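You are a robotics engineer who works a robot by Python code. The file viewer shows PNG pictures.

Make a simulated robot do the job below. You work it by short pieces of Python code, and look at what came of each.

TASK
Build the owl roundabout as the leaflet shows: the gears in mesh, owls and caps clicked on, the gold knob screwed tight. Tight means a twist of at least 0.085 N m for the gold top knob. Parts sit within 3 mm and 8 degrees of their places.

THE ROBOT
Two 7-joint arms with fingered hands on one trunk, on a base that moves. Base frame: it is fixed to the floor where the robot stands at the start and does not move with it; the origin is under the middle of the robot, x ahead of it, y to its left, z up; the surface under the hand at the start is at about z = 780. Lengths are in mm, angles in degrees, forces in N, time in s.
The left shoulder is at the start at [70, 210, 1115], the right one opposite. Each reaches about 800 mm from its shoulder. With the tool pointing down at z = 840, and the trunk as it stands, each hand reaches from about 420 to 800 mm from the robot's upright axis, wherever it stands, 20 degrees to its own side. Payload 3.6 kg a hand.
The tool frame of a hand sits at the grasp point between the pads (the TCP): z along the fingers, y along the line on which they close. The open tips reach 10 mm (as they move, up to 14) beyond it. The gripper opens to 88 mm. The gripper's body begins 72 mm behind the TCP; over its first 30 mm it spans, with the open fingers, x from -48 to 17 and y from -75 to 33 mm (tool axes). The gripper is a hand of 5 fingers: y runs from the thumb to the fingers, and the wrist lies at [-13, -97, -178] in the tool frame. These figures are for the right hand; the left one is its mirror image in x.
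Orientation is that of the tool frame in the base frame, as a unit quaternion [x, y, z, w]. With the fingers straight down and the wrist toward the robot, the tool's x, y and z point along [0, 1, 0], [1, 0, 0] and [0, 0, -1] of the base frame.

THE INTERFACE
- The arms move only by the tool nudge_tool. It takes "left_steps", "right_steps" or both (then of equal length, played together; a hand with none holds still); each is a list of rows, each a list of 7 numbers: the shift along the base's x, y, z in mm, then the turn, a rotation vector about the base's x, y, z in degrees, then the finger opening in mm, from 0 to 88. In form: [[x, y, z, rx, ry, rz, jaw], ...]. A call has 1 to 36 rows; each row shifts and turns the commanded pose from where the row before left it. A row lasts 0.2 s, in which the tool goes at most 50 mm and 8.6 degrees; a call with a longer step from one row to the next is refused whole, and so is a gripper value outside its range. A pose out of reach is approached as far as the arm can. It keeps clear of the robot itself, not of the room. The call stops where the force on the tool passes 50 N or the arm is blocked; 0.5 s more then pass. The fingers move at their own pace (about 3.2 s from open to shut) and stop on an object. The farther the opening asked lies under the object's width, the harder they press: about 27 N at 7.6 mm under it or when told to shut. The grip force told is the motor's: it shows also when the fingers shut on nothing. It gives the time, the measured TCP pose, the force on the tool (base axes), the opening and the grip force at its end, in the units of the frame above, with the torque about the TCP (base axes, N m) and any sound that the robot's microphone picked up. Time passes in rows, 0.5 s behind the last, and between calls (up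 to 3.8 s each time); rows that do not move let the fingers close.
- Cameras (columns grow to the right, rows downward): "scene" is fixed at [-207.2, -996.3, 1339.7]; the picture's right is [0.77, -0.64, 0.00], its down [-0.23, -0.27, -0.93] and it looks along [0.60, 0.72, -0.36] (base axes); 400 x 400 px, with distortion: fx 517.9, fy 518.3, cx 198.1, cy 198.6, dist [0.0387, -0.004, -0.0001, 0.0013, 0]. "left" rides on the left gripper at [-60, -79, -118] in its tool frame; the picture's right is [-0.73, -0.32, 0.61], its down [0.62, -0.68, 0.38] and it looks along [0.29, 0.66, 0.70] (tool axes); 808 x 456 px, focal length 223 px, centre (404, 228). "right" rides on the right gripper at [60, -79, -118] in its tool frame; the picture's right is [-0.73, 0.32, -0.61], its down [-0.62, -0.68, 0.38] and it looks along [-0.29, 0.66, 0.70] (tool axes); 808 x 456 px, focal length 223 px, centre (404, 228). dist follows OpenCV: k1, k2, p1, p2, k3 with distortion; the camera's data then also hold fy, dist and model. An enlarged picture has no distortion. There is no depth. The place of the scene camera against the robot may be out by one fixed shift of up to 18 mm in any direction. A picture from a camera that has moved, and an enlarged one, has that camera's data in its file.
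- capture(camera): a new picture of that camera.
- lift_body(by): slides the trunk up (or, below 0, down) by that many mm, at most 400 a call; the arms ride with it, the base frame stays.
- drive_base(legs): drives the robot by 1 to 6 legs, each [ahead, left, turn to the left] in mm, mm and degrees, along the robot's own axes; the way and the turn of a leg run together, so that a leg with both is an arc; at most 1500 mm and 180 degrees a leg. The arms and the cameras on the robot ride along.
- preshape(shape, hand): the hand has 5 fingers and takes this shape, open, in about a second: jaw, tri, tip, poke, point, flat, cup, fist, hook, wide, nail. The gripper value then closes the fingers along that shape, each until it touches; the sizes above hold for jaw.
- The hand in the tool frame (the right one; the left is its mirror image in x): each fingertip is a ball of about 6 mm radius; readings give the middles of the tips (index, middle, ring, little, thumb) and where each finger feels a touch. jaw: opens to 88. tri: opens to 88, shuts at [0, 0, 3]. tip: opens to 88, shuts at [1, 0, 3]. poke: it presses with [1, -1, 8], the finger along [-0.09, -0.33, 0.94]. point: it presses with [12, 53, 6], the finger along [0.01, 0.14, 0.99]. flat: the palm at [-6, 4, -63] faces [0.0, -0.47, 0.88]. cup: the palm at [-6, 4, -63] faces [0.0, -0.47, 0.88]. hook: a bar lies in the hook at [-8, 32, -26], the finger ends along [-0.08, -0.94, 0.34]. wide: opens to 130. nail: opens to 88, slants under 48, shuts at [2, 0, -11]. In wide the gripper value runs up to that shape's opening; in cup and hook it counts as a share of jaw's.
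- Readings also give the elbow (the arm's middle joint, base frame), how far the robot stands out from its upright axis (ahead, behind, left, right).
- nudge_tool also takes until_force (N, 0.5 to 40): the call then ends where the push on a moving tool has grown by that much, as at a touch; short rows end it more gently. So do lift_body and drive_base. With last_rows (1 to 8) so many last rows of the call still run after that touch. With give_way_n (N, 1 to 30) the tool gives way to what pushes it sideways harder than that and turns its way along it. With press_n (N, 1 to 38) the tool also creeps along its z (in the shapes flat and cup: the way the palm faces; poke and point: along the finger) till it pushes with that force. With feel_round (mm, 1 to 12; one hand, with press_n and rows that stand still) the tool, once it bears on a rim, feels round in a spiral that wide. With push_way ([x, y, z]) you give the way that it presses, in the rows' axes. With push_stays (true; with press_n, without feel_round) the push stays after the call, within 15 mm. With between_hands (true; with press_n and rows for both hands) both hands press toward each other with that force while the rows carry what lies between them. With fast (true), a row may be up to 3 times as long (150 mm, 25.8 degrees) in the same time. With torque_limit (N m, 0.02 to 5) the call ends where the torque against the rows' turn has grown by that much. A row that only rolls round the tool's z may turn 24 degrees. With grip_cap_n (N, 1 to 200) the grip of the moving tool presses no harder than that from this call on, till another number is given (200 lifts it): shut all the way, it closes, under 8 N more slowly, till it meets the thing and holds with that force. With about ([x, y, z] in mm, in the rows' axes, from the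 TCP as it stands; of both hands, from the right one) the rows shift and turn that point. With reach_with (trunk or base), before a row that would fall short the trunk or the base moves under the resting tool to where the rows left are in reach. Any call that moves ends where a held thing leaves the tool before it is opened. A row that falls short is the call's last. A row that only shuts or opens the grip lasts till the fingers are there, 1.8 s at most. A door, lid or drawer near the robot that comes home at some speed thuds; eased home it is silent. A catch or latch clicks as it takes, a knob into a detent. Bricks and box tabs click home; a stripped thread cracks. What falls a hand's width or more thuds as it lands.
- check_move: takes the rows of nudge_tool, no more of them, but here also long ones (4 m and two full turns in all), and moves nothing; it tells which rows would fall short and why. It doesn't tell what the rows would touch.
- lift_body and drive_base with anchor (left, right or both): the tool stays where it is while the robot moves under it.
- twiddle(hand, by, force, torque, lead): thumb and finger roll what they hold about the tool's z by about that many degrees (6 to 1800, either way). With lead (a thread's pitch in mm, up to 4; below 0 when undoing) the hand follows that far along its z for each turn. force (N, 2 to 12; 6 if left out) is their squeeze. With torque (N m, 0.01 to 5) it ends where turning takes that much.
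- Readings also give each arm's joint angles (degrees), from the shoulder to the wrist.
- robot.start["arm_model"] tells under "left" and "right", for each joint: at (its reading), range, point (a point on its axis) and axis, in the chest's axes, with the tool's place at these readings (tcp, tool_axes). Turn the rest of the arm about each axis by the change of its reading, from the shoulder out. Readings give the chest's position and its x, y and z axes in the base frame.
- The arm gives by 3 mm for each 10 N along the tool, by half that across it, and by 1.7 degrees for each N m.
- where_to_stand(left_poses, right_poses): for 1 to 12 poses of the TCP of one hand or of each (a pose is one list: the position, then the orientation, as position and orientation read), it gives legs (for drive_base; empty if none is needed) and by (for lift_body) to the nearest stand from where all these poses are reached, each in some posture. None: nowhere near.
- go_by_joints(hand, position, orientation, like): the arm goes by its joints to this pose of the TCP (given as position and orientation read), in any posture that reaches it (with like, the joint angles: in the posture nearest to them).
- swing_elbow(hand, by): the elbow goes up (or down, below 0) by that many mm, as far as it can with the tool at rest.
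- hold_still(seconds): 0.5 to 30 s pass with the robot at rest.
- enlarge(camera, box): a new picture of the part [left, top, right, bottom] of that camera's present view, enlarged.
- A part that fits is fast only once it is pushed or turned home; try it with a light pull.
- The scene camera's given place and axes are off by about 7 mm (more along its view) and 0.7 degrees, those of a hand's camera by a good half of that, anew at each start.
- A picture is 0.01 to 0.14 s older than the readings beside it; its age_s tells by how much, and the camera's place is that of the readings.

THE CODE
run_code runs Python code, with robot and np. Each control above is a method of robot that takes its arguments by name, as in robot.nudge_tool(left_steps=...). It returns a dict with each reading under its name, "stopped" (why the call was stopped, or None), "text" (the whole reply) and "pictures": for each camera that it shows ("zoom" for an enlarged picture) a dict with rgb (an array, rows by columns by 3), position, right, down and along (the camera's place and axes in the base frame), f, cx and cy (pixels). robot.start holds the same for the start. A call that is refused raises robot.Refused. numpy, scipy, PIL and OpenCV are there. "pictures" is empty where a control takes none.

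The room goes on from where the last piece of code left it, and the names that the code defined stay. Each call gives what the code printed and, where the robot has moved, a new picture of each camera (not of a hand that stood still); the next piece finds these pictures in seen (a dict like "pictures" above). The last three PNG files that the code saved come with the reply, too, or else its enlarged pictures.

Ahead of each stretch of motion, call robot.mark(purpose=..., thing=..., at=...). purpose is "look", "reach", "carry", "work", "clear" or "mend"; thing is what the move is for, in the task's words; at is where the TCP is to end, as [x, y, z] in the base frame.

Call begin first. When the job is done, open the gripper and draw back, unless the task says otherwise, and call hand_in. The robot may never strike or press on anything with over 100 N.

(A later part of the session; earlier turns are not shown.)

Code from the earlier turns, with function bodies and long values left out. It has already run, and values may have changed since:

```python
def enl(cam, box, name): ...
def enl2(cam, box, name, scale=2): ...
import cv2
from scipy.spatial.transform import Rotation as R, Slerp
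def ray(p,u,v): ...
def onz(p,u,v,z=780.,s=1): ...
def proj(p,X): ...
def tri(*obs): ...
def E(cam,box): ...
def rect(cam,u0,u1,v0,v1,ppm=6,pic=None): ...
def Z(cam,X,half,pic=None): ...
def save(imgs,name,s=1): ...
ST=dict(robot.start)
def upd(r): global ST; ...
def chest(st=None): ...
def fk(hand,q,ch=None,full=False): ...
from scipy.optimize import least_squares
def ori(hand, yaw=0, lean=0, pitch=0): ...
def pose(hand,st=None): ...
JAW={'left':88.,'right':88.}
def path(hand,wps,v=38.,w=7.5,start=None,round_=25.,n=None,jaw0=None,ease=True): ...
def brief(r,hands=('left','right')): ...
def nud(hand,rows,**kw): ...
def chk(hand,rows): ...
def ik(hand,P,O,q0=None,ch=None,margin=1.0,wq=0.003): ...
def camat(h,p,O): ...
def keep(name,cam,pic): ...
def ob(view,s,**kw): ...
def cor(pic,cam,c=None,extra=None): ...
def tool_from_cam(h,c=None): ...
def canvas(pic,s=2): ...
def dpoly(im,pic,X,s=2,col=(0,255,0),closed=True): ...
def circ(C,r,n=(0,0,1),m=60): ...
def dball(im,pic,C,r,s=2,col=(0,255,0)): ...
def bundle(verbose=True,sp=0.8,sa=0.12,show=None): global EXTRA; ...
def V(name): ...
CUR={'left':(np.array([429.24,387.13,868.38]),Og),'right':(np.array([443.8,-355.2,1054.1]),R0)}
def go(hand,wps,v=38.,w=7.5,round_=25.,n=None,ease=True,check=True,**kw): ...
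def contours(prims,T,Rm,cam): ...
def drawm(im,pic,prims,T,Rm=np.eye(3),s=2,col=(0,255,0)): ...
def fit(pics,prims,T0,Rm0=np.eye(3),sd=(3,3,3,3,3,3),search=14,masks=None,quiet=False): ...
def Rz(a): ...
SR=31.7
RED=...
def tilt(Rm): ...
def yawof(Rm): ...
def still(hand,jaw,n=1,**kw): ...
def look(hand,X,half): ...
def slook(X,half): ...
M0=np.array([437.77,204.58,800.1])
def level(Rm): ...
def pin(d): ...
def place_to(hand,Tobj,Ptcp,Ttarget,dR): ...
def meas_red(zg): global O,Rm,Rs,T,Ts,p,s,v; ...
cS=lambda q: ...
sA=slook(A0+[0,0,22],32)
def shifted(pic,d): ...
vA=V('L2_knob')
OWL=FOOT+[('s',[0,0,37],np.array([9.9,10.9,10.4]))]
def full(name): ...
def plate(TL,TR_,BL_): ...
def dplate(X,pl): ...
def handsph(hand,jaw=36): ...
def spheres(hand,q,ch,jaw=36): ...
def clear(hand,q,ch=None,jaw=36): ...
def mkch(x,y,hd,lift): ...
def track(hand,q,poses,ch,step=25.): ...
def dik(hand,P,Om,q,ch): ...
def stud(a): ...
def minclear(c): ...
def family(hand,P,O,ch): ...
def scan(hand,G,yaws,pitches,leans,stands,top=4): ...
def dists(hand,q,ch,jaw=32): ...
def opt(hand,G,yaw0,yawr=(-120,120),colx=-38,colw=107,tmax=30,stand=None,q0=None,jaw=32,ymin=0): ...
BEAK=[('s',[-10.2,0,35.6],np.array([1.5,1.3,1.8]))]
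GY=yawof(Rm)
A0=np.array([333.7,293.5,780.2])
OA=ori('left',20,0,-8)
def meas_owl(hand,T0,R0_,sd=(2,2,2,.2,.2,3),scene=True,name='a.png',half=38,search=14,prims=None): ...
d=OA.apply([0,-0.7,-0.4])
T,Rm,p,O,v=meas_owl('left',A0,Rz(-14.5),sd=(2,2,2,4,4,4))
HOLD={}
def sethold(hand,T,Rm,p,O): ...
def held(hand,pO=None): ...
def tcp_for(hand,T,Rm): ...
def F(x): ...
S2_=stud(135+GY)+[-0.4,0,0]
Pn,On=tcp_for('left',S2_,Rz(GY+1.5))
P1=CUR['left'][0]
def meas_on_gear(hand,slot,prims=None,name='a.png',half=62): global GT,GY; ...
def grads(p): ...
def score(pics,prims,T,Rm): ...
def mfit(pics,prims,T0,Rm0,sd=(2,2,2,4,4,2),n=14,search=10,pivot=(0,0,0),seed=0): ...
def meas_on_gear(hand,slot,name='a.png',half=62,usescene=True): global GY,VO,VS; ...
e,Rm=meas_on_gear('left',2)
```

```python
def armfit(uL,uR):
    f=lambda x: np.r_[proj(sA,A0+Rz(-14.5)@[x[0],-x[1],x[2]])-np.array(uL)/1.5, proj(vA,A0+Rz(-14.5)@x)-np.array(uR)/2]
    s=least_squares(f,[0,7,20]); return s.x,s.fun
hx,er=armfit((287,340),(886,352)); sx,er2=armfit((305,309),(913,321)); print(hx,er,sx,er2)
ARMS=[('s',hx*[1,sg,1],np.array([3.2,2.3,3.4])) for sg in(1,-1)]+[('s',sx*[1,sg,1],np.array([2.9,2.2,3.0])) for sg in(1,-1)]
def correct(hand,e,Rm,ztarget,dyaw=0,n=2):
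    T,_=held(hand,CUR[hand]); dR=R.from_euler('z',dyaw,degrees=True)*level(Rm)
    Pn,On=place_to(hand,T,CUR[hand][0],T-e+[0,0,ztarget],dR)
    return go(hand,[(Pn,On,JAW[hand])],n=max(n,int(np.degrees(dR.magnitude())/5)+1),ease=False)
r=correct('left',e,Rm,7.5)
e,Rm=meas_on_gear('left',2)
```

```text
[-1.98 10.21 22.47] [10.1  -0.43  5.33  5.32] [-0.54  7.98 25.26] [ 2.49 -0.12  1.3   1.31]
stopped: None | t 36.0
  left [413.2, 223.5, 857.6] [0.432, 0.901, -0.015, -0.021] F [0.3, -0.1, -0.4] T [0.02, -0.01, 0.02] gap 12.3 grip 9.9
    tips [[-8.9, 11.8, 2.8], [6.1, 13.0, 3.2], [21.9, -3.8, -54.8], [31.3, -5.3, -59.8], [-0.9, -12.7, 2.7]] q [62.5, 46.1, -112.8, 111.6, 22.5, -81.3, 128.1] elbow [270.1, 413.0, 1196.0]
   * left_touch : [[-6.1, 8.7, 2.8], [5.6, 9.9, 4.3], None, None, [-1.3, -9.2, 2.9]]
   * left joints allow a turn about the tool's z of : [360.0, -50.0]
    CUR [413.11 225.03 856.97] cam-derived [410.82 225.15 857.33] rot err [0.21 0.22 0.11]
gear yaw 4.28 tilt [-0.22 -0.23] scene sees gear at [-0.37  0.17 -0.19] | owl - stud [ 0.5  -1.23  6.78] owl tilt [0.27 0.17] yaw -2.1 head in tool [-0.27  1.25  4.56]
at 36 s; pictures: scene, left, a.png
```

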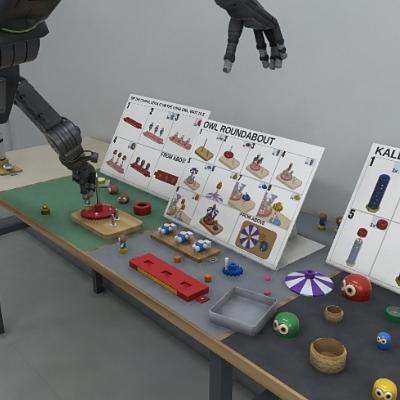

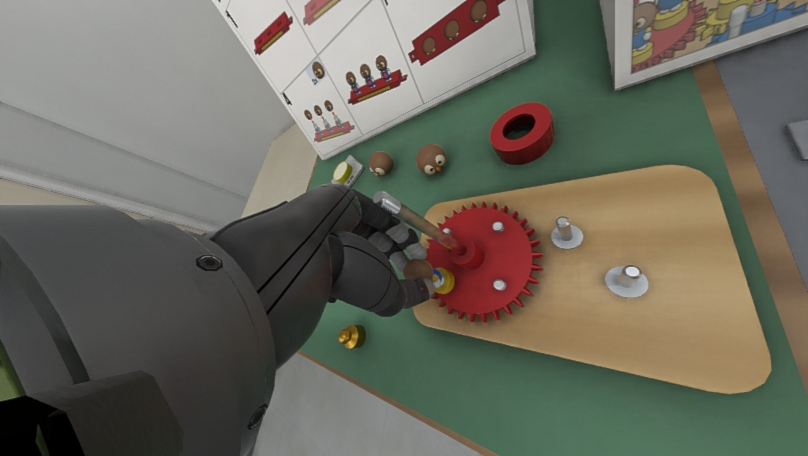

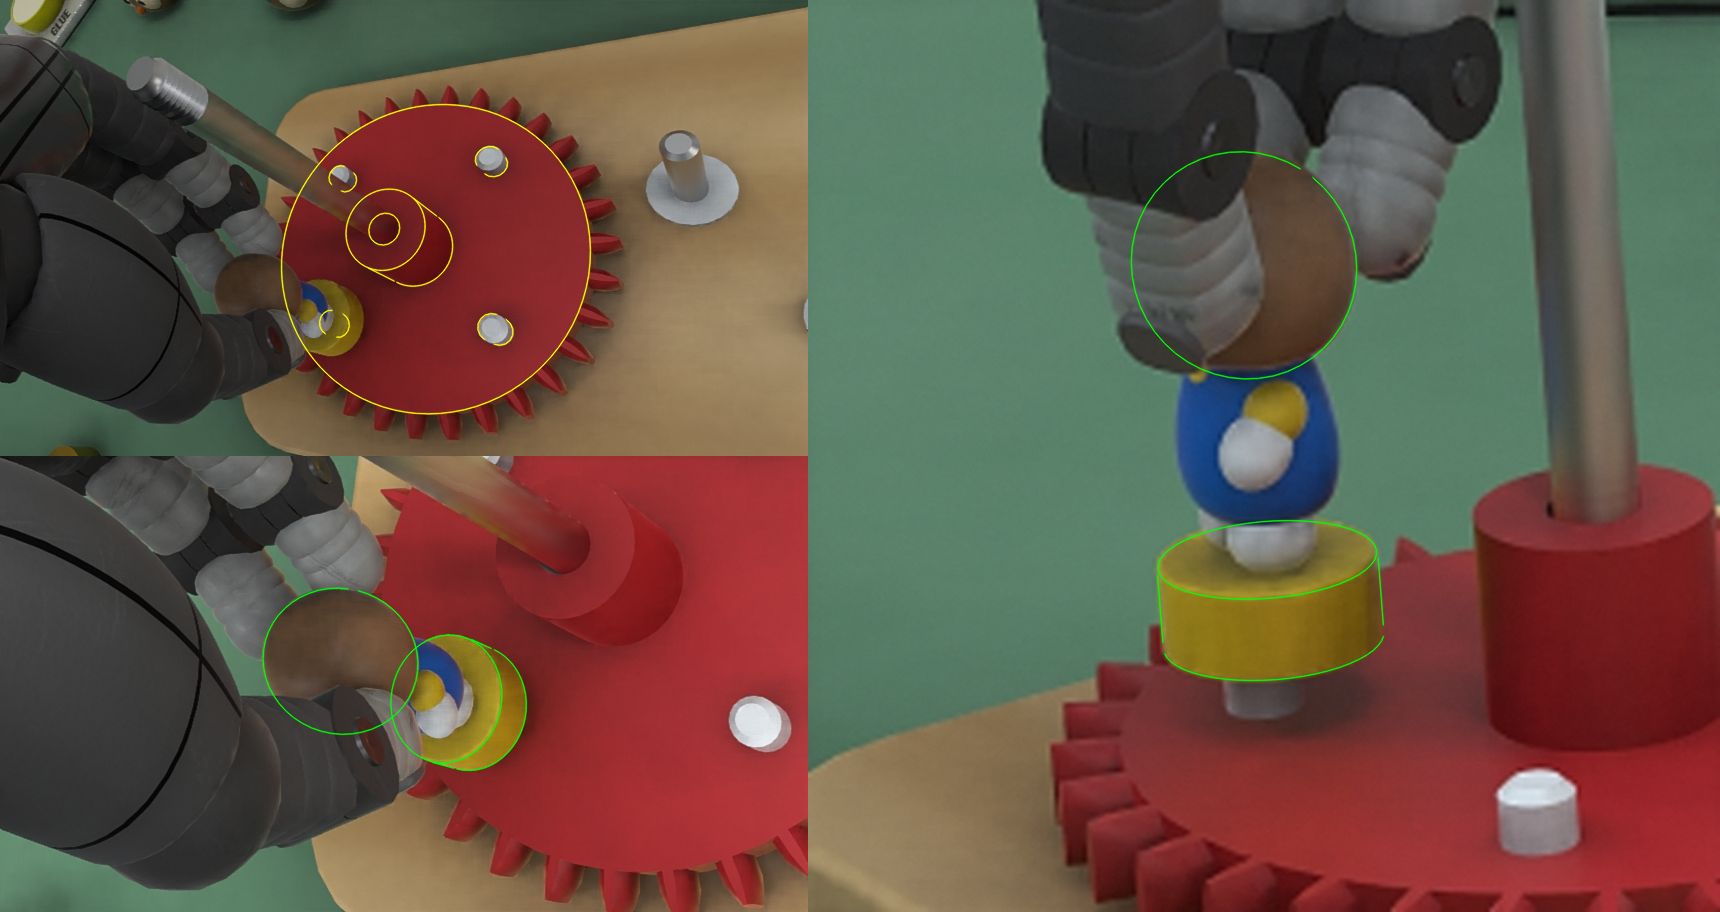

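```python
r=nud('left',[[-0.5,1.25,0,0,0,0,0]],grip_cap_n=18)
e,Rm=meas_on_gear('left',2)
```

```text
stopped: None | t 36.8
  left [412.7, 225.7, 858.0] [0.433, 0.901, -0.015, -0.021] F [0.1, 0.2, 0.3] T [-0.01, -0.06, -0.01] gap 11.3 grip 17.7
    tips [[-6.8, 12.0, 3.7], [8.4, 12.6, 3.2], [21.9, -3.8, -54.8], [31.3, -5.3, -59.8], [-1.3, -11.3, 1.4]] q [62.5, 46.4, -112.8, 111.8, 22.4, -81.2, 127.9] elbow [269.8, 414.4, 1199.0]
   * left_touch : [[-6.1, 9.3, 3.3], [5.6, 9.7, 3.8], None, None, [-1.3, -8.1, 3.1]]
   * left joints allow a turn about the tool's z of : [360.0, -50.0]
gear yaw 4.23 tilt [-0.05 -0.04] scene sees gear at [-0.37  0.16 -0.18] | owl - stud [-0.8   1.81  7.27] owl tilt [1.74 0.21] yaw -3.38 head in tool [0.44 1.77 4.74]
at 37 s; pictures: scene, a.png
```

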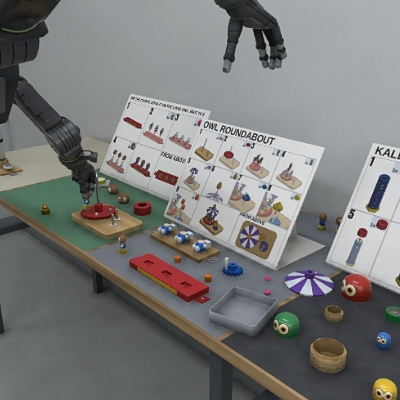

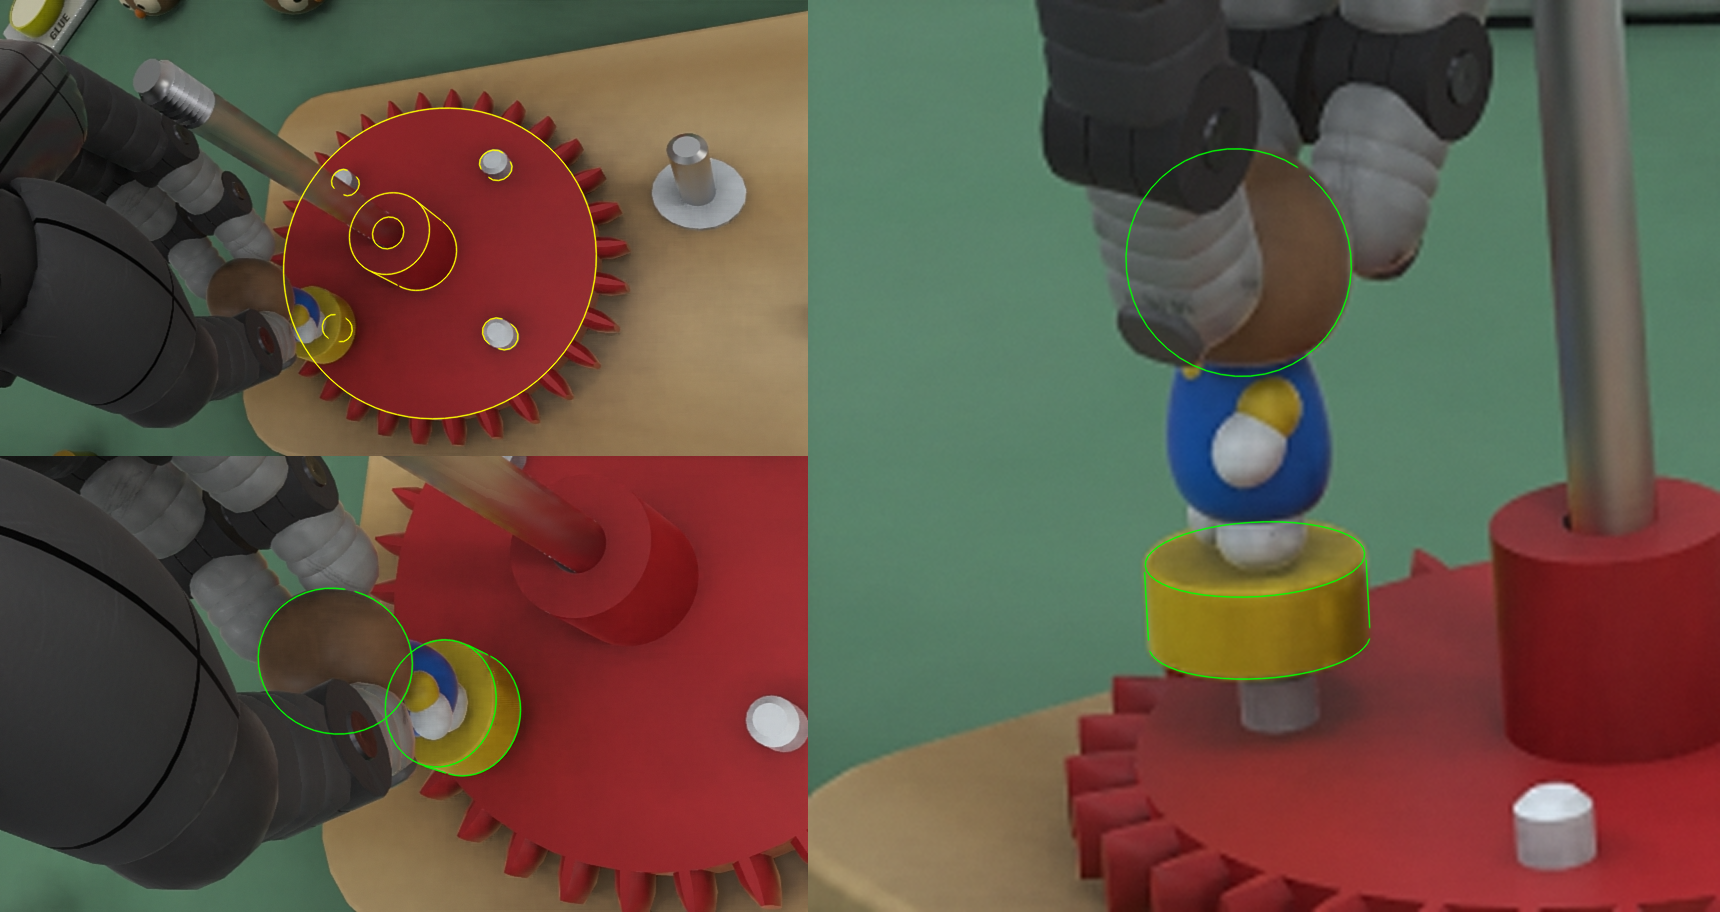

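```python
print(CUR['left'][0])
r=nud('left',[[0.7,-1.5,-0.3,0,0,0,0]])
e,Rm=meas_on_gear('left',2); print(CUR['left'][0])
```

```text
[413.24 225.81 857.15]
stopped: None | t 37.4
  left [413.4, 223.5, 857.0] [0.432, 0.902, -0.017, -0.022] F [1.3, 0.6, 0.2] T [0.0, 0.0, -0.01] gap 11.3 grip 18.4
    tips [[-6.8, 12.0, 3.7], [8.4, 12.6, 3.2], [21.9, -3.8, -54.8], [31.3, -5.3, -59.8], [-1.3, -11.3, 1.4]] q [62.4, 46.0, -112.7, 111.4, 22.6, -81.2, 127.9] elbow [271.8, 412.6, 1199.8]
   * left_touch : [[-6.3, 8.7, 4.7], [6.0, 9.7, 4.3], None, None, [-0.9, -7.9, 2.6]]
   * left joints allow a turn about the tool's z of : [360.0, -50.0]
gear yaw 4.16 tilt [-0.14 -0.06] scene sees gear at [-0.37  0.15 -0.18] | owl - stud [-0.01  0.4   6.39] owl tilt [1.92 0.18] yaw -4.48 head in tool [0.4  1.87 4.78]
[414.06 224.38 856.28]
at 37 s; pictures: scene, a.png
```

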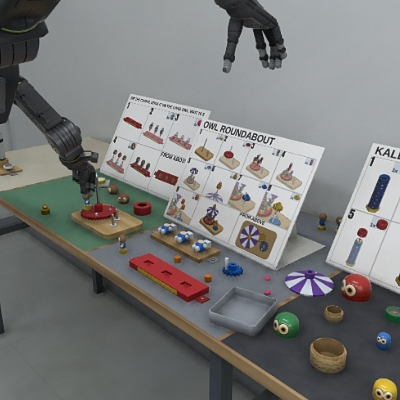

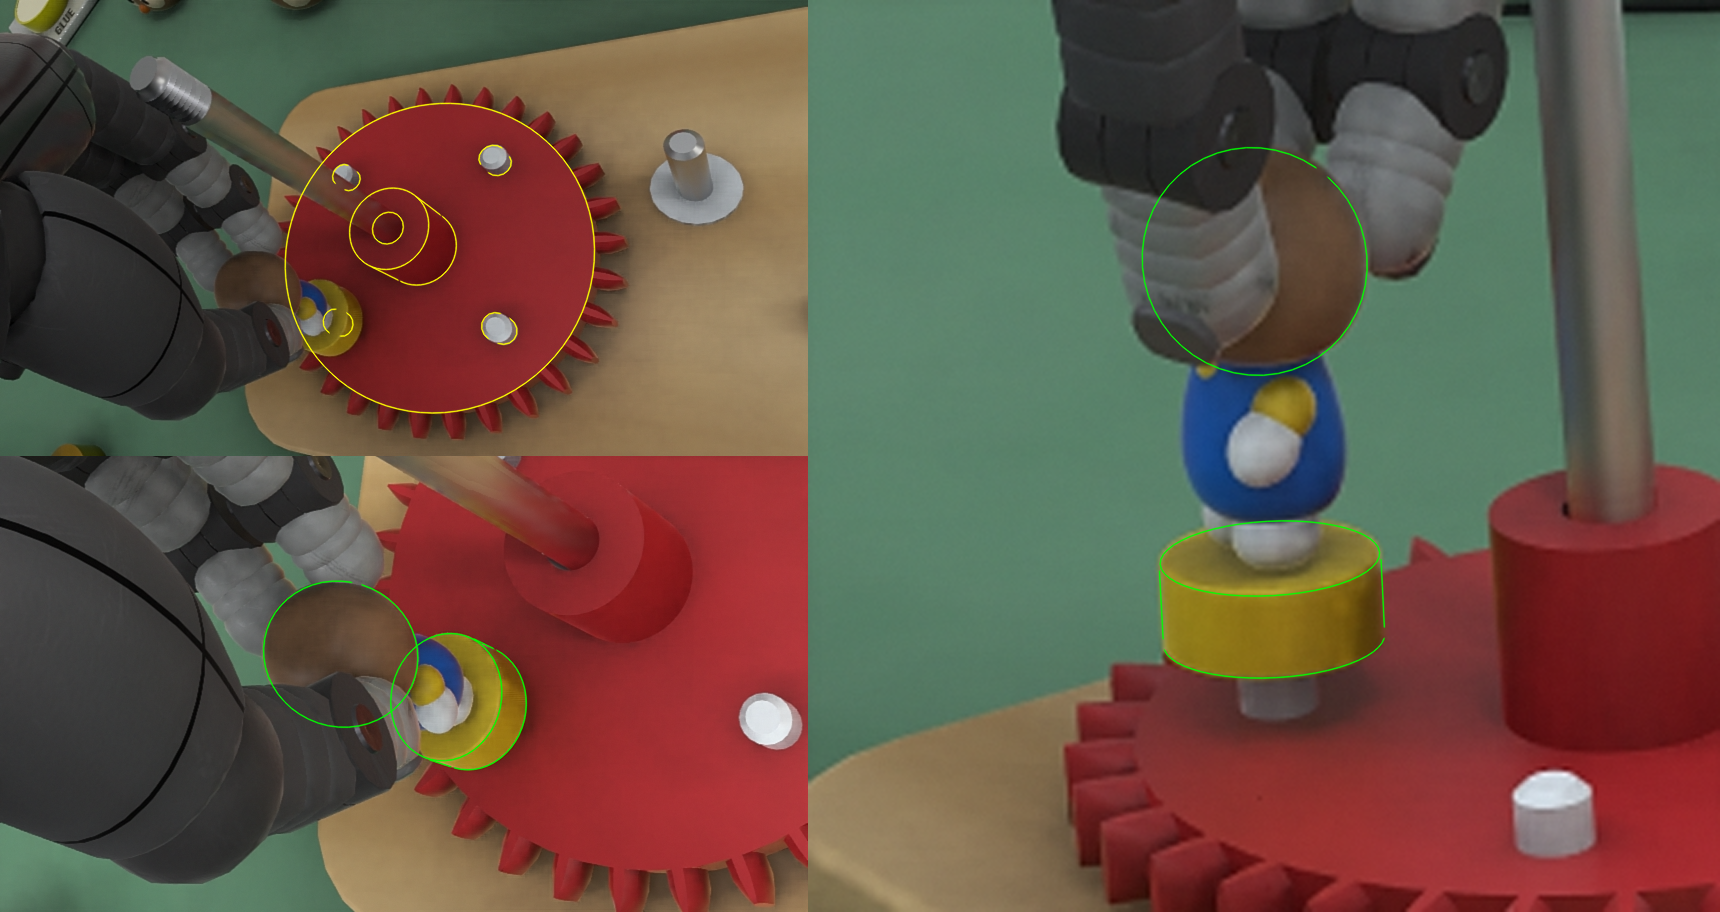

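```python
robot.mark(purpose='work',thing='owl',at=F(CUR['left'][0]-e))
r=nud('left',[[0,-0.2,-1.5,0,0,0,0]]+[[0,0,-1,0,0,0,0]]*9,until_force=12)
e,Rm=meas_on_gear('left',2); print(CUR['left'][0])
```

```text
stopped: None | t 39.6
  left [413.5, 224.3, 849.4] [0.431, 0.902, -0.015, -0.02] F [-2.1, 1.7, 8.6] T [0.06, -0.02, 0.02] gap 11.2 grip 18.0
    tips [[-7.0, 11.1, 3.1], [8.4, 12.6, 3.2], [21.9, -3.8, -54.8], [31.3, -5.3, -59.8], [1.1, -11.4, 2.8]] q [61.4, 45.3, -112.6, 109.7, 21.9, -80.5, 128.1] elbow [271.9, 407.4, 1191.9]
   * left_touch : [[-4.6, 9.3, 3.2], [6.8, 9.7, 4.6], None, None, [1.3, -9.1, 2.6]]
   * left joints allow a turn about the tool's z of : [360.0, -50.0]
   * heard : snap
gear yaw 3.02 tilt [-1.6   1.39] scene sees gear at [ 0.44 -0.02 -0.  ] | owl - stud [-0.19  0.16  0.22] owl tilt [-0.35  0.76] yaw -5.23 head in tool [1.21 1.44 4.01]
[413.43 224.81 848.17]
at 40 s; pictures: scene, left, a.png
```

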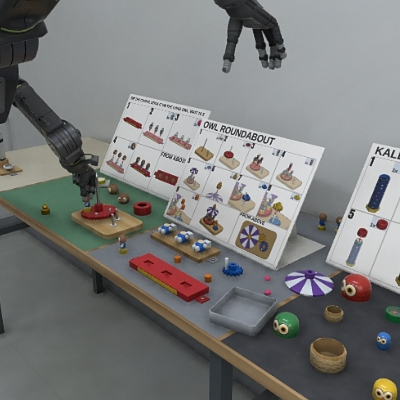

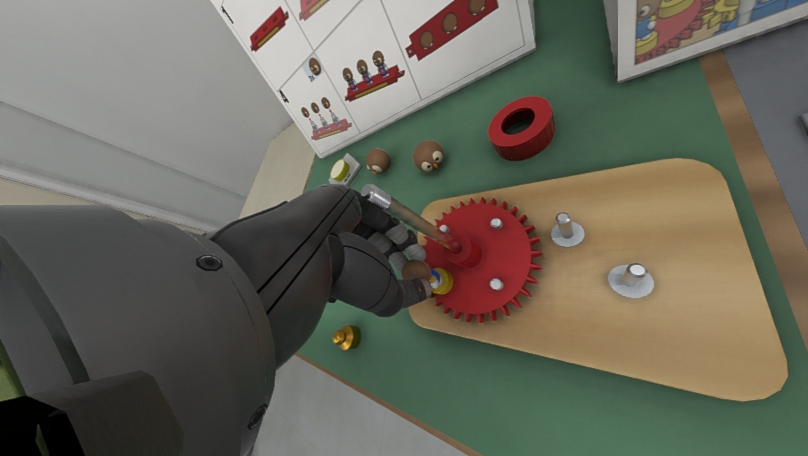

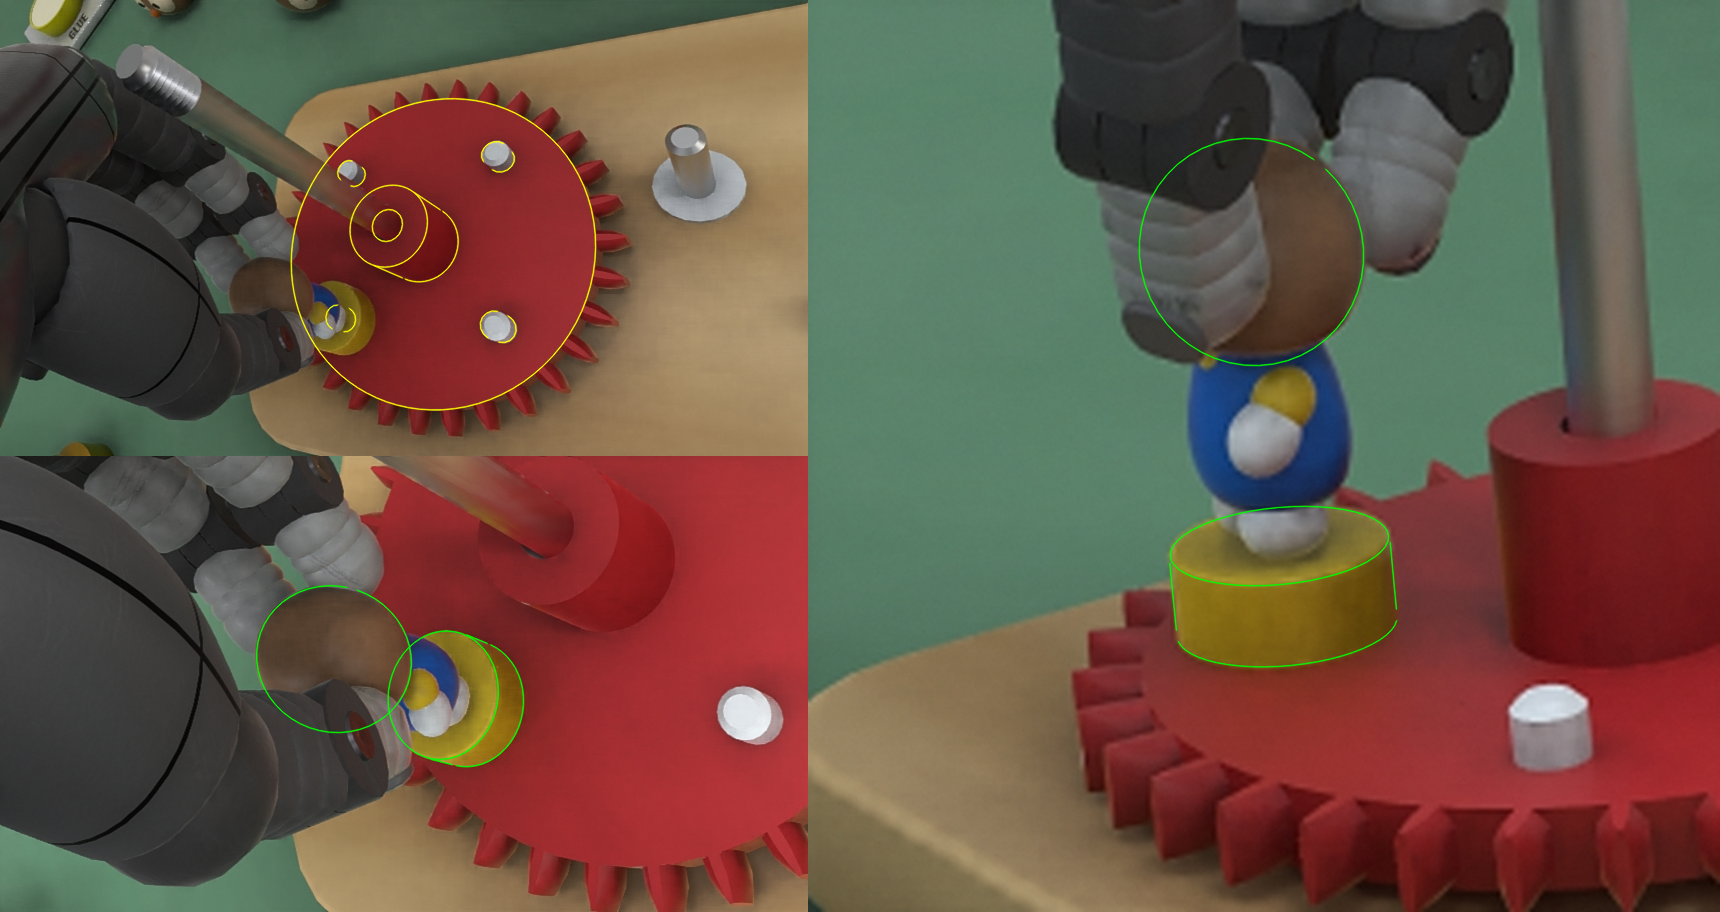

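```python
r=nud('left',[[0,0,2,0,0,0,0],[0,0,2,0,0,0,0],[0,0,1.2,0,0,0,0]])
e,Rm=meas_on_gear('left',2); print(CUR['left'][0])
```

```text
stopped: None | t 40.6
  left [413.5, 223.7, 851.2] [0.432, 0.901, -0.016, -0.022] F [-1.2, 0.9, 0.3] T [0.03, -0.02, -0.02] gap 11.0 grip 17.8
    tips [[-6.1, 12.3, 3.3], [7.7, 12.0, 3.3], [21.9, -3.8, -54.8], [31.3, -5.3, -59.8], [-0.1, -11.4, 3.0]] q [62.4, 45.3, -113.6, 110.2, 22.3, -80.3, 128.6] elbow [270.2, 412.2, 1197.4]
   * left_touch : [[-4.4, 9.8, 2.5], [6.0, 10.0, 4.1], None, None, [0.5, -8.9, 4.0]]
   * left joints allow a turn about the tool's z of : [360.0, -50.0]
gear yaw 3.1 tilt [-0.07  0.2 ] scene sees gear at [ 0.33 -0.11 -0.16] | owl - stud [-0.18  0.18  0.19] owl tilt [ 0.25 -0.3 ] yaw -5.15 head in tool [0.77 1.24 4.57]
[413.91 224.43 849.79]
at 41 s; pictures: scene, a.png
```

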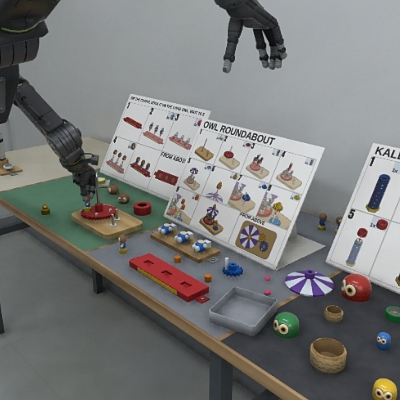

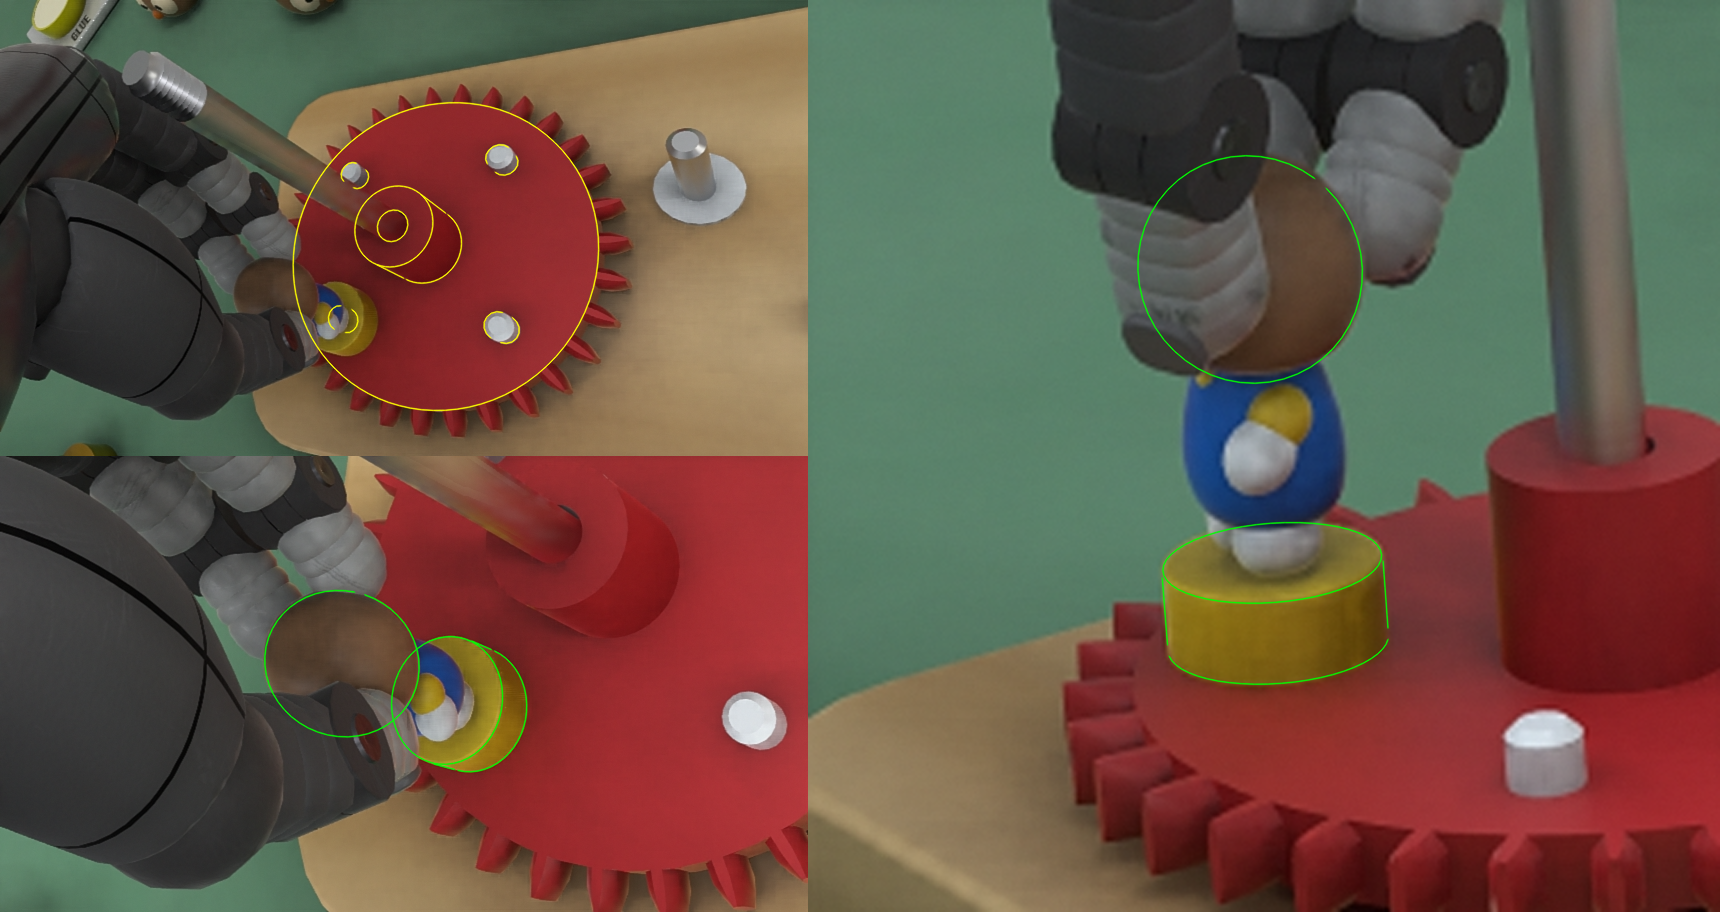

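```python
r=nud('left',[[0,0,1,0,0,0,0],[0,0,1,0,0,0,0]])
e,Rm=meas_on_gear('left',2); print(CUR['left'][0])
```

```text
stopped: None | t 41.3
  left [414.5, 221.7, 851.8] [0.431, 0.902, -0.014, -0.022] F [-0.1, 1.1, -0.6] T [0.03, 0.04, 0.0] gap 10.9 grip 17.5
    tips [[-6.1, 12.3, 3.3], [7.7, 12.0, 3.3], [21.9, -3.8, -54.8], [31.3, -5.3, -59.8], [-0.1, -11.4, 3.0]] q [62.5, 45.3, -113.5, 110.4, 22.5, -80.6, 128.6] elbow [274.5, 406.5, 1198.6]
   * left_touch : [[-4.4, 9.6, 2.9], [6.5, 9.5, 4.5], None, None, [0.1, -8.9, 3.3]]
   * left joints allow a turn about the tool's z of : [360.0, -50.0]
gear yaw 3.27 tilt [ 1.4  -0.67] scene sees gear at [-0.26  0.28 -0.01] | owl - stud [-0.2   0.02  0.28] owl tilt [ 1.17 -0.6 ] yaw -5.03 head in tool [0.82 1.26 4.49]
[414.65 223.83 850.71]
at 41 s; pictures: scene, a.png
```

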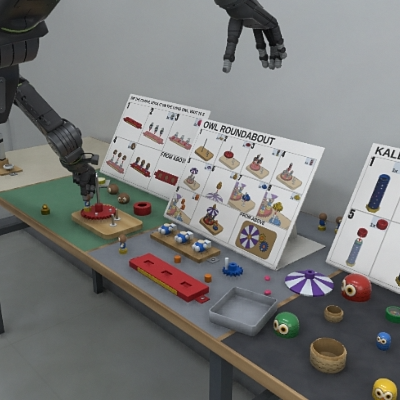

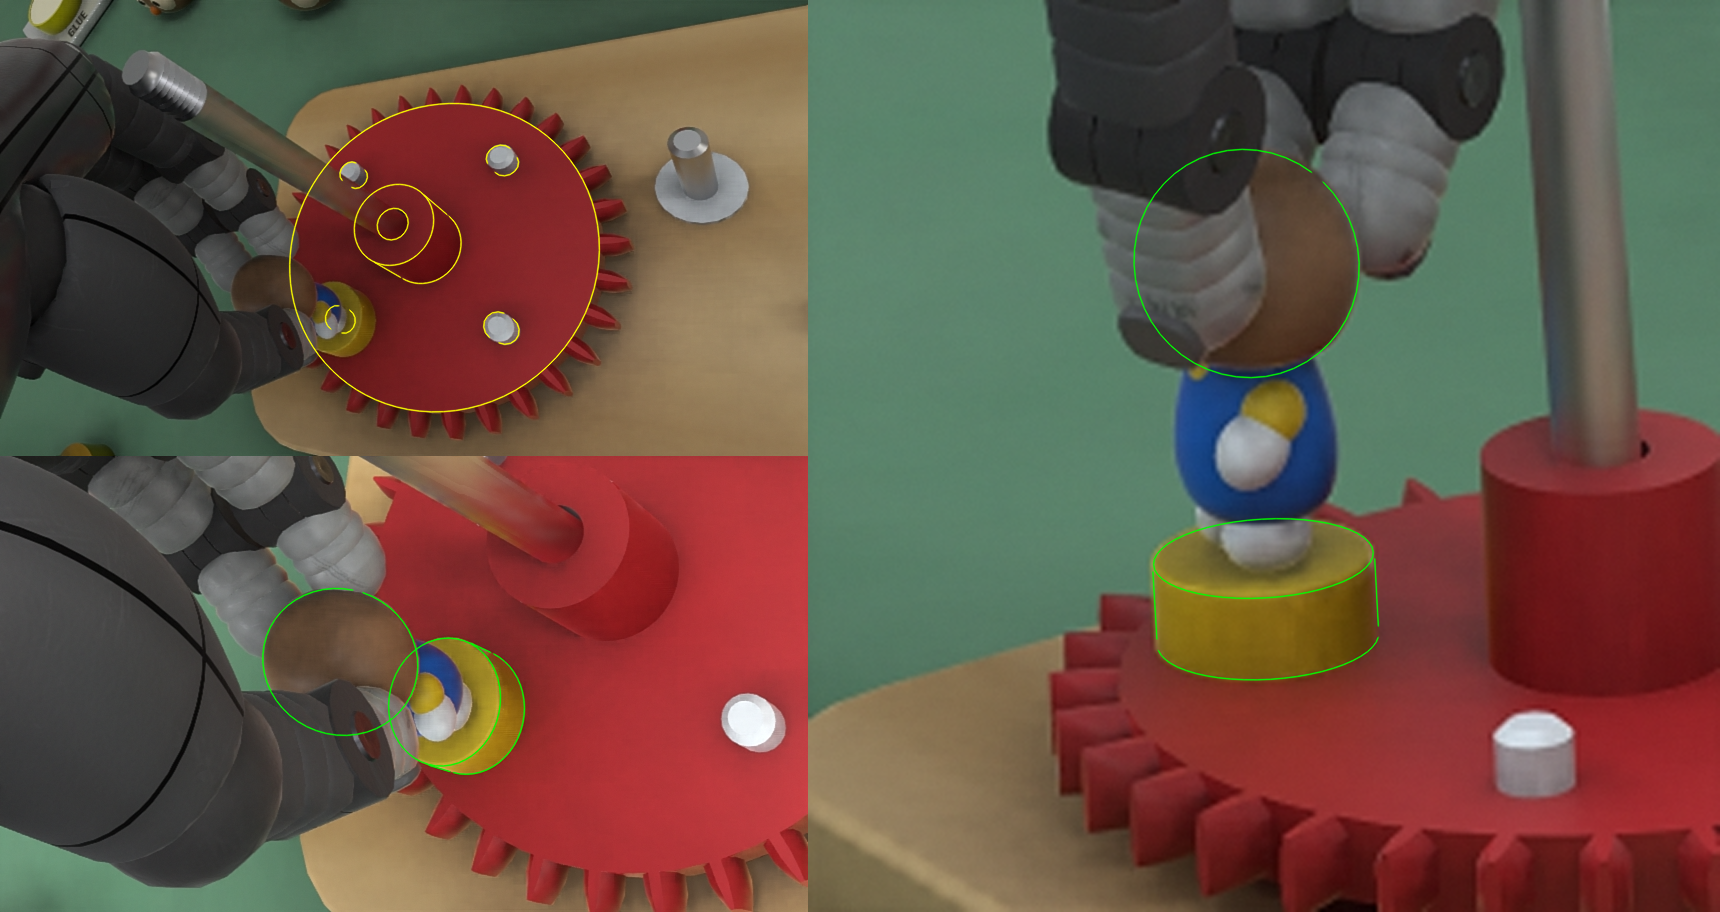

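```python
def rows_poses(hand,rows,start=None):
    p,O=start or CUR[hand]; p=np.array(p,float); out=[(p.copy(),O,rows[0][6])]
    for r_ in rows:
        for k in range(3):
            p=p+np.array(r_[:3])/3; O=R.from_rotvec(np.array(r_[3:6])/3,degrees=True)*O; out.append((p.copy(),O,r_[6]))
    return out
OBST={'mast':(M0[:2],4,920.6)}
def dcyl(X,c,r,top,bot=700):
    dr=np.hypot(*(X[:,:2]-c).T)-r; dz=np.maximum(X[:,2]-top,bot-X[:,2])
    return np.where((dr>0)&(dz>0),np.hypot(dr,dz),np.maximum(dr,dz))
def sweep(hand,rows,start=None,obst=None,arm=True,q=None,ch=None):
    res={}; q=np.array(ST[hand+'_joint angles'] if q is None else q,float); ch=ch or chest(); em=0
    for i,(p,O,j) in enumerate(rows_poses(hand,rows,start)):
        H=handsph(hand,max(j,16)); X=p+O.apply(H[:,:3])
        for k,ob_ in (obst or OBST).items():
            d=dcyl(X,*ob_)-H[:,3]
            if k not in res or d.min()<res[k][0]: res[k]=(round(float(d.min()),1),int(d.argmin()),round(i/3,1))
        if arm:
            q,e_=dik(hand,p,O.as_matrix(),q,ch); em=max(em,e_)
            for k,(d,nm) in clear(hand,q,ch,max(j,16)).items():
                if k not in res or d<res[k][0]: res[k]=(d,nm,round(i/3,1))
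    print({k:v_ for k,v_ in res.items() if v_[0]<60},'q end',q.round(),'ik err',round(em,1)); return q
B0=np.array([380.6,-9.6,780.2]); OB=ori('left',-66,0,0); PgB=B0+[0,0,37]-OB.apply([0,0.5,3])
P1,O1=CUR['left']
rows1=[[0,0,-1,0,0,0,32]]+path('left',[(P1+[-2,2,24],None,34),(P1+[-22,4,42],ori('left',28,0,-4),34)],start=(P1-[0,0,1],O1),v=22,round_=12,ease=False,jaw0=34)
mid=(P1+[-22,4,42],ori('left',28,0,-4))
rows2=path('left',[([362,190,903],ori('left',8,0,-2),36),(PgB+[0,0,52],OB,36),(PgB,None,36)],start=mid,v=32,w=7.3,round_=18)
sweep('left',rows1+rows2); chk('left',rows1+rows2)
```

```text
{'mast': (8.8, 10, 0.0)} q end [  73.   18. -134.   96.    7.  -22.   78.] ik err 0.2
21 rows: every row is in reach
at 41 s; pictures: scene
```

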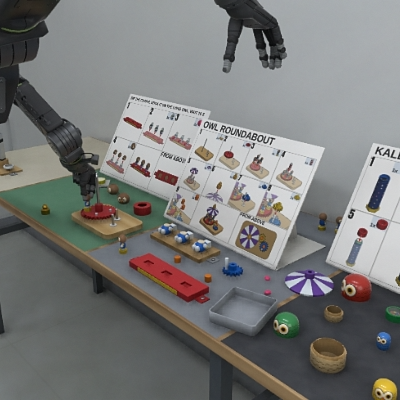

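```python
robot.mark(purpose='clear',thing='owl',at=F(mid[0]))
r=nud('left',rows1)
assert not r['stopped']
robot.mark(purpose='reach',thing='owl',at=F(PgB))
r=nud('left',rows2); CUR['left']=(PgB,OB)
def meas_pick(hand,T0,R0_,prims=None,gz=37,sd=(2,2,2,.1,.1,3),name='a.png',scene=True,half=36):
    prims=prims or OWL
    v=look(hand,T0+[0,0,gz*0.65],half); p,O=tool_from_cam(hand)
    T,Rm=mfit(v,prims,T0,R0_,sd=sd,n=6,search=16); g=O.inv().apply(T+Rm@[0,0,gz]-p)
    print('seen at',T,'tilt',tilt(Rm),'yaw',yawof(Rm),'grip point in tool',g)
    im=canvas(v,1.5); drawm(im,v,prims+(BEAK if prims is OWL else []),T,Rm,s=1.5); ims=[im]
    if scene:
        s=slook(T0+[0,0,28],42); im=canvas(s,1.71); drawm(im,s,prims,T0,R0_,s=1.71); ims.append(im[:684])
    save(ims,name); CUR[hand]=(p+T0-T,CUR[hand][1]); sethold(hand,T,Rm,p,O); return g,Rm
g,Rm=meas_pick('left',B0,Rz(-24))
s=slook(M0+[0,0,30],55); save(s,'b.png',2)
```

```text
stopped: None | t 43.3
  left [391.9, 227.6, 895.0] [0.514, 0.857, -0.03, -0.017] F [1.1, 0.3, 0.0] T [0.01, 0.03, -0.01] gap 33.4 grip 0.1
    tips [[-7.3, 22.9, 2.9], [7.9, 22.5, 2.9], [20.9, -6.0, -47.3], [30.1, -7.3, -52.3], [0.1, -24.4, 2.7]] q [72.0, 53.4, -120.9, 123.3, 20.4, -76.4, 123.2] elbow [260.5, 443.3, 1238.6]
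   * left joints allow a turn about the tool's z of : [70.0, -50.0]
stopped: None | t 47.2
  left [381.4, -8.1, 822.1] [0.978, 0.209, 0.001, -0.004] F [0.2, -0.1, -0.1] T [-0.03, 0.04, -0.01] gap 35.1 grip 0.0
    tips [[-7.3, 22.9, 2.9], [7.6, 23.8, 3.1], [20.9, -6.0, -47.3], [30.1, -7.3, -52.3], [0.0, -24.4, 2.6]] q [71.4, 20.6, -130.3, 97.3, 11.4, -23.2, 69.6] elbow [343.5, 296.6, 1201.6]
   * left joints allow a turn about the tool's z of : [310.0, -70.0]
seen at [378.12  -9.7  779.09] tilt [-0.1   0.13] yaw -20.22 grip point in tool [-1.94  2.4   4.13]
at 47 s; pictures: scene, left, a.png, b.png
```

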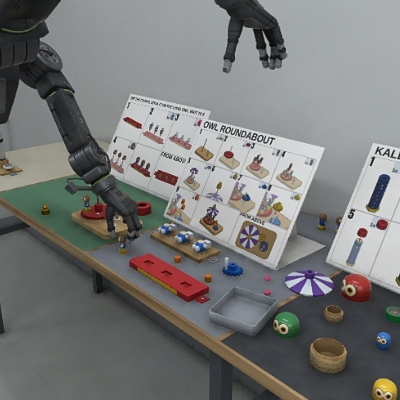

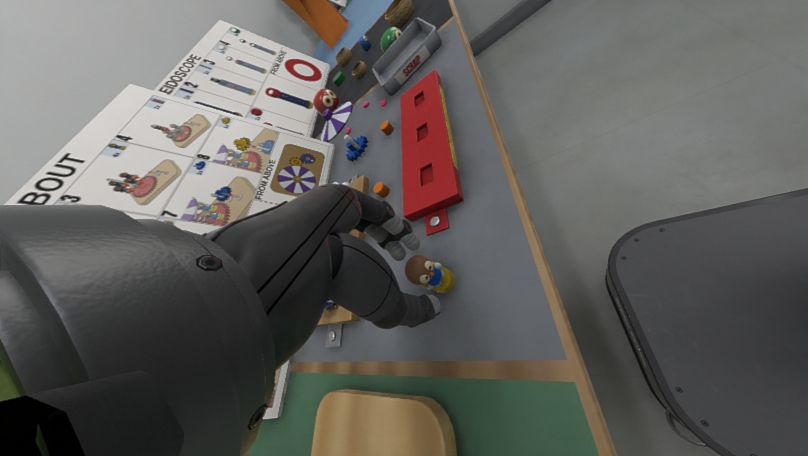

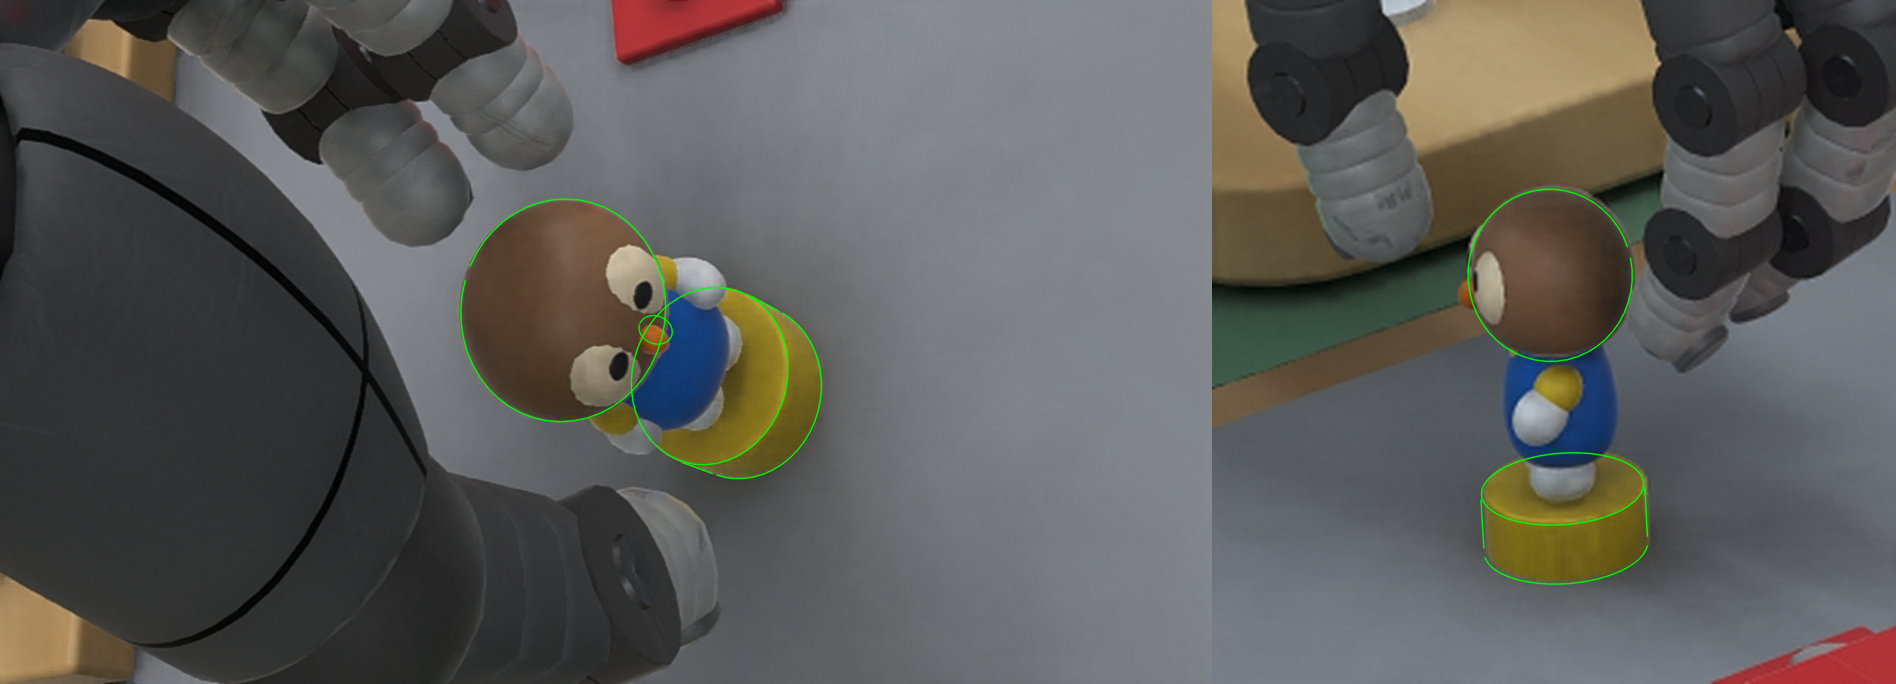

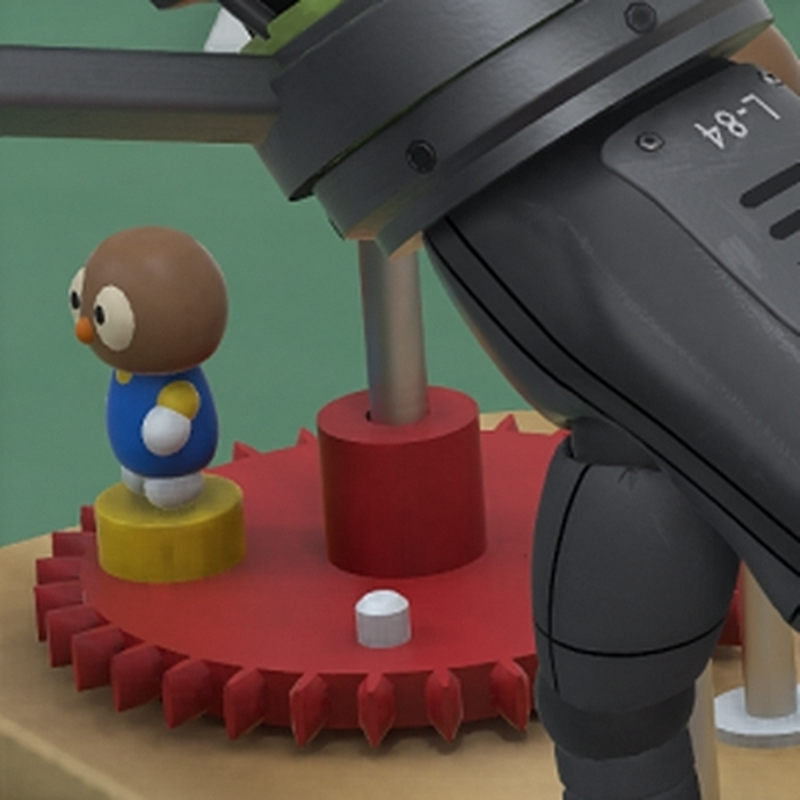

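```python
cl=cor(robot.capture(camera='left')['pictures']['left'],'left')
wl=cor(E('left',[420,0,620,113]),'left'); sc_=cor(E('scene',[55,140,155,240]),'scene'); camview=(sc_,CUR['left'],ST['left_joint angles'],chest())
print([onz(cl,u,v_,0) for u,v_ in((474,56),(552,0),(470,42),(524,0))])
print('base top',[onz(cl,u,v_,266).round() for u,v_ in((808,190),(640,228),(610,270),(655,400),(720,456))])
def grip(hand,g,target=(0,0.7,3.3),cap=18,pre=27):
    d=CUR[hand][1].apply(np.array(g)-target)
    r=nud(hand,[[*map(float,d),0,0,0,pre],[0,0,0,0,0,0,0],[0,0,0,0,0,0,0]],grip_cap_n=cap); CUR[hand]=(CUR[hand][0]+d,CUR[hand][1]); return r
r=grip('left',g)
g,Rm=meas_pick('left',B0,Rz(-24),sd=(2,2,2,3,3,1))
im=canvas(sc_,2); X,rr,nm=spheres('left',camview[2],camview[3],35)
for x_,r_ in zip(X,rr): dball(im,sc_,x_,r_)
save([canvas(sc_,2),im],'b.png'); save(wl,'c.png')
```

```text
[array([  394.66, -1805.67,     0.  ]), array([  -89.64, -1803.35,     0.  ]), array([  394.94, -2014.47,     0.  ]), array([   14.12, -2023.53,     0.  ])]
base top [array([ -84., -210.,  266.]), array([ 136., -205.,  266.]), array([ 217., -122.,  266.]), array([235., 119., 266.]), array([187., 184., 266.])]
stopped: None | t 49.4
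  left [378.1, -10.3, 822.0] [0.978, 0.209, 0.001, -0.003] F [0.0, -0.3, -0.1] T [-0.01, -0.01, 0.06] gap 12.3 grip 12.2
    tips [[-8.9, 11.9, 3.8], [7.4, 14.2, 2.6], [20.6, -6.2, -52.3], [29.2, -6.7, -57.0], [1.1, -12.3, 2.5]] q [71.2, 20.3, -130.1, 97.3, 11.4, -23.7, 69.6] elbow [342.9, 298.4, 1203.1]
   * left_mean force : [0.13, -0.1, 0.16]
   * left_touch : [[-6.1, 9.2, 3.9], [5.9, 10.1, 2.5], None, None, [0.4, -8.5, 2.9]]
   * right_mean force : [0.23, -0.06, 0.01]
   * left joints allow a turn about the tool's z of : [310.0, -70.0]
seen at [379.07 -10.74 781.58] tilt [-1.67 -0.76] yaw -23.81 grip point in tool [1.02 1.13 2.73]
at 49 s; pictures: scene, left, a.png, b.png, c.png
```

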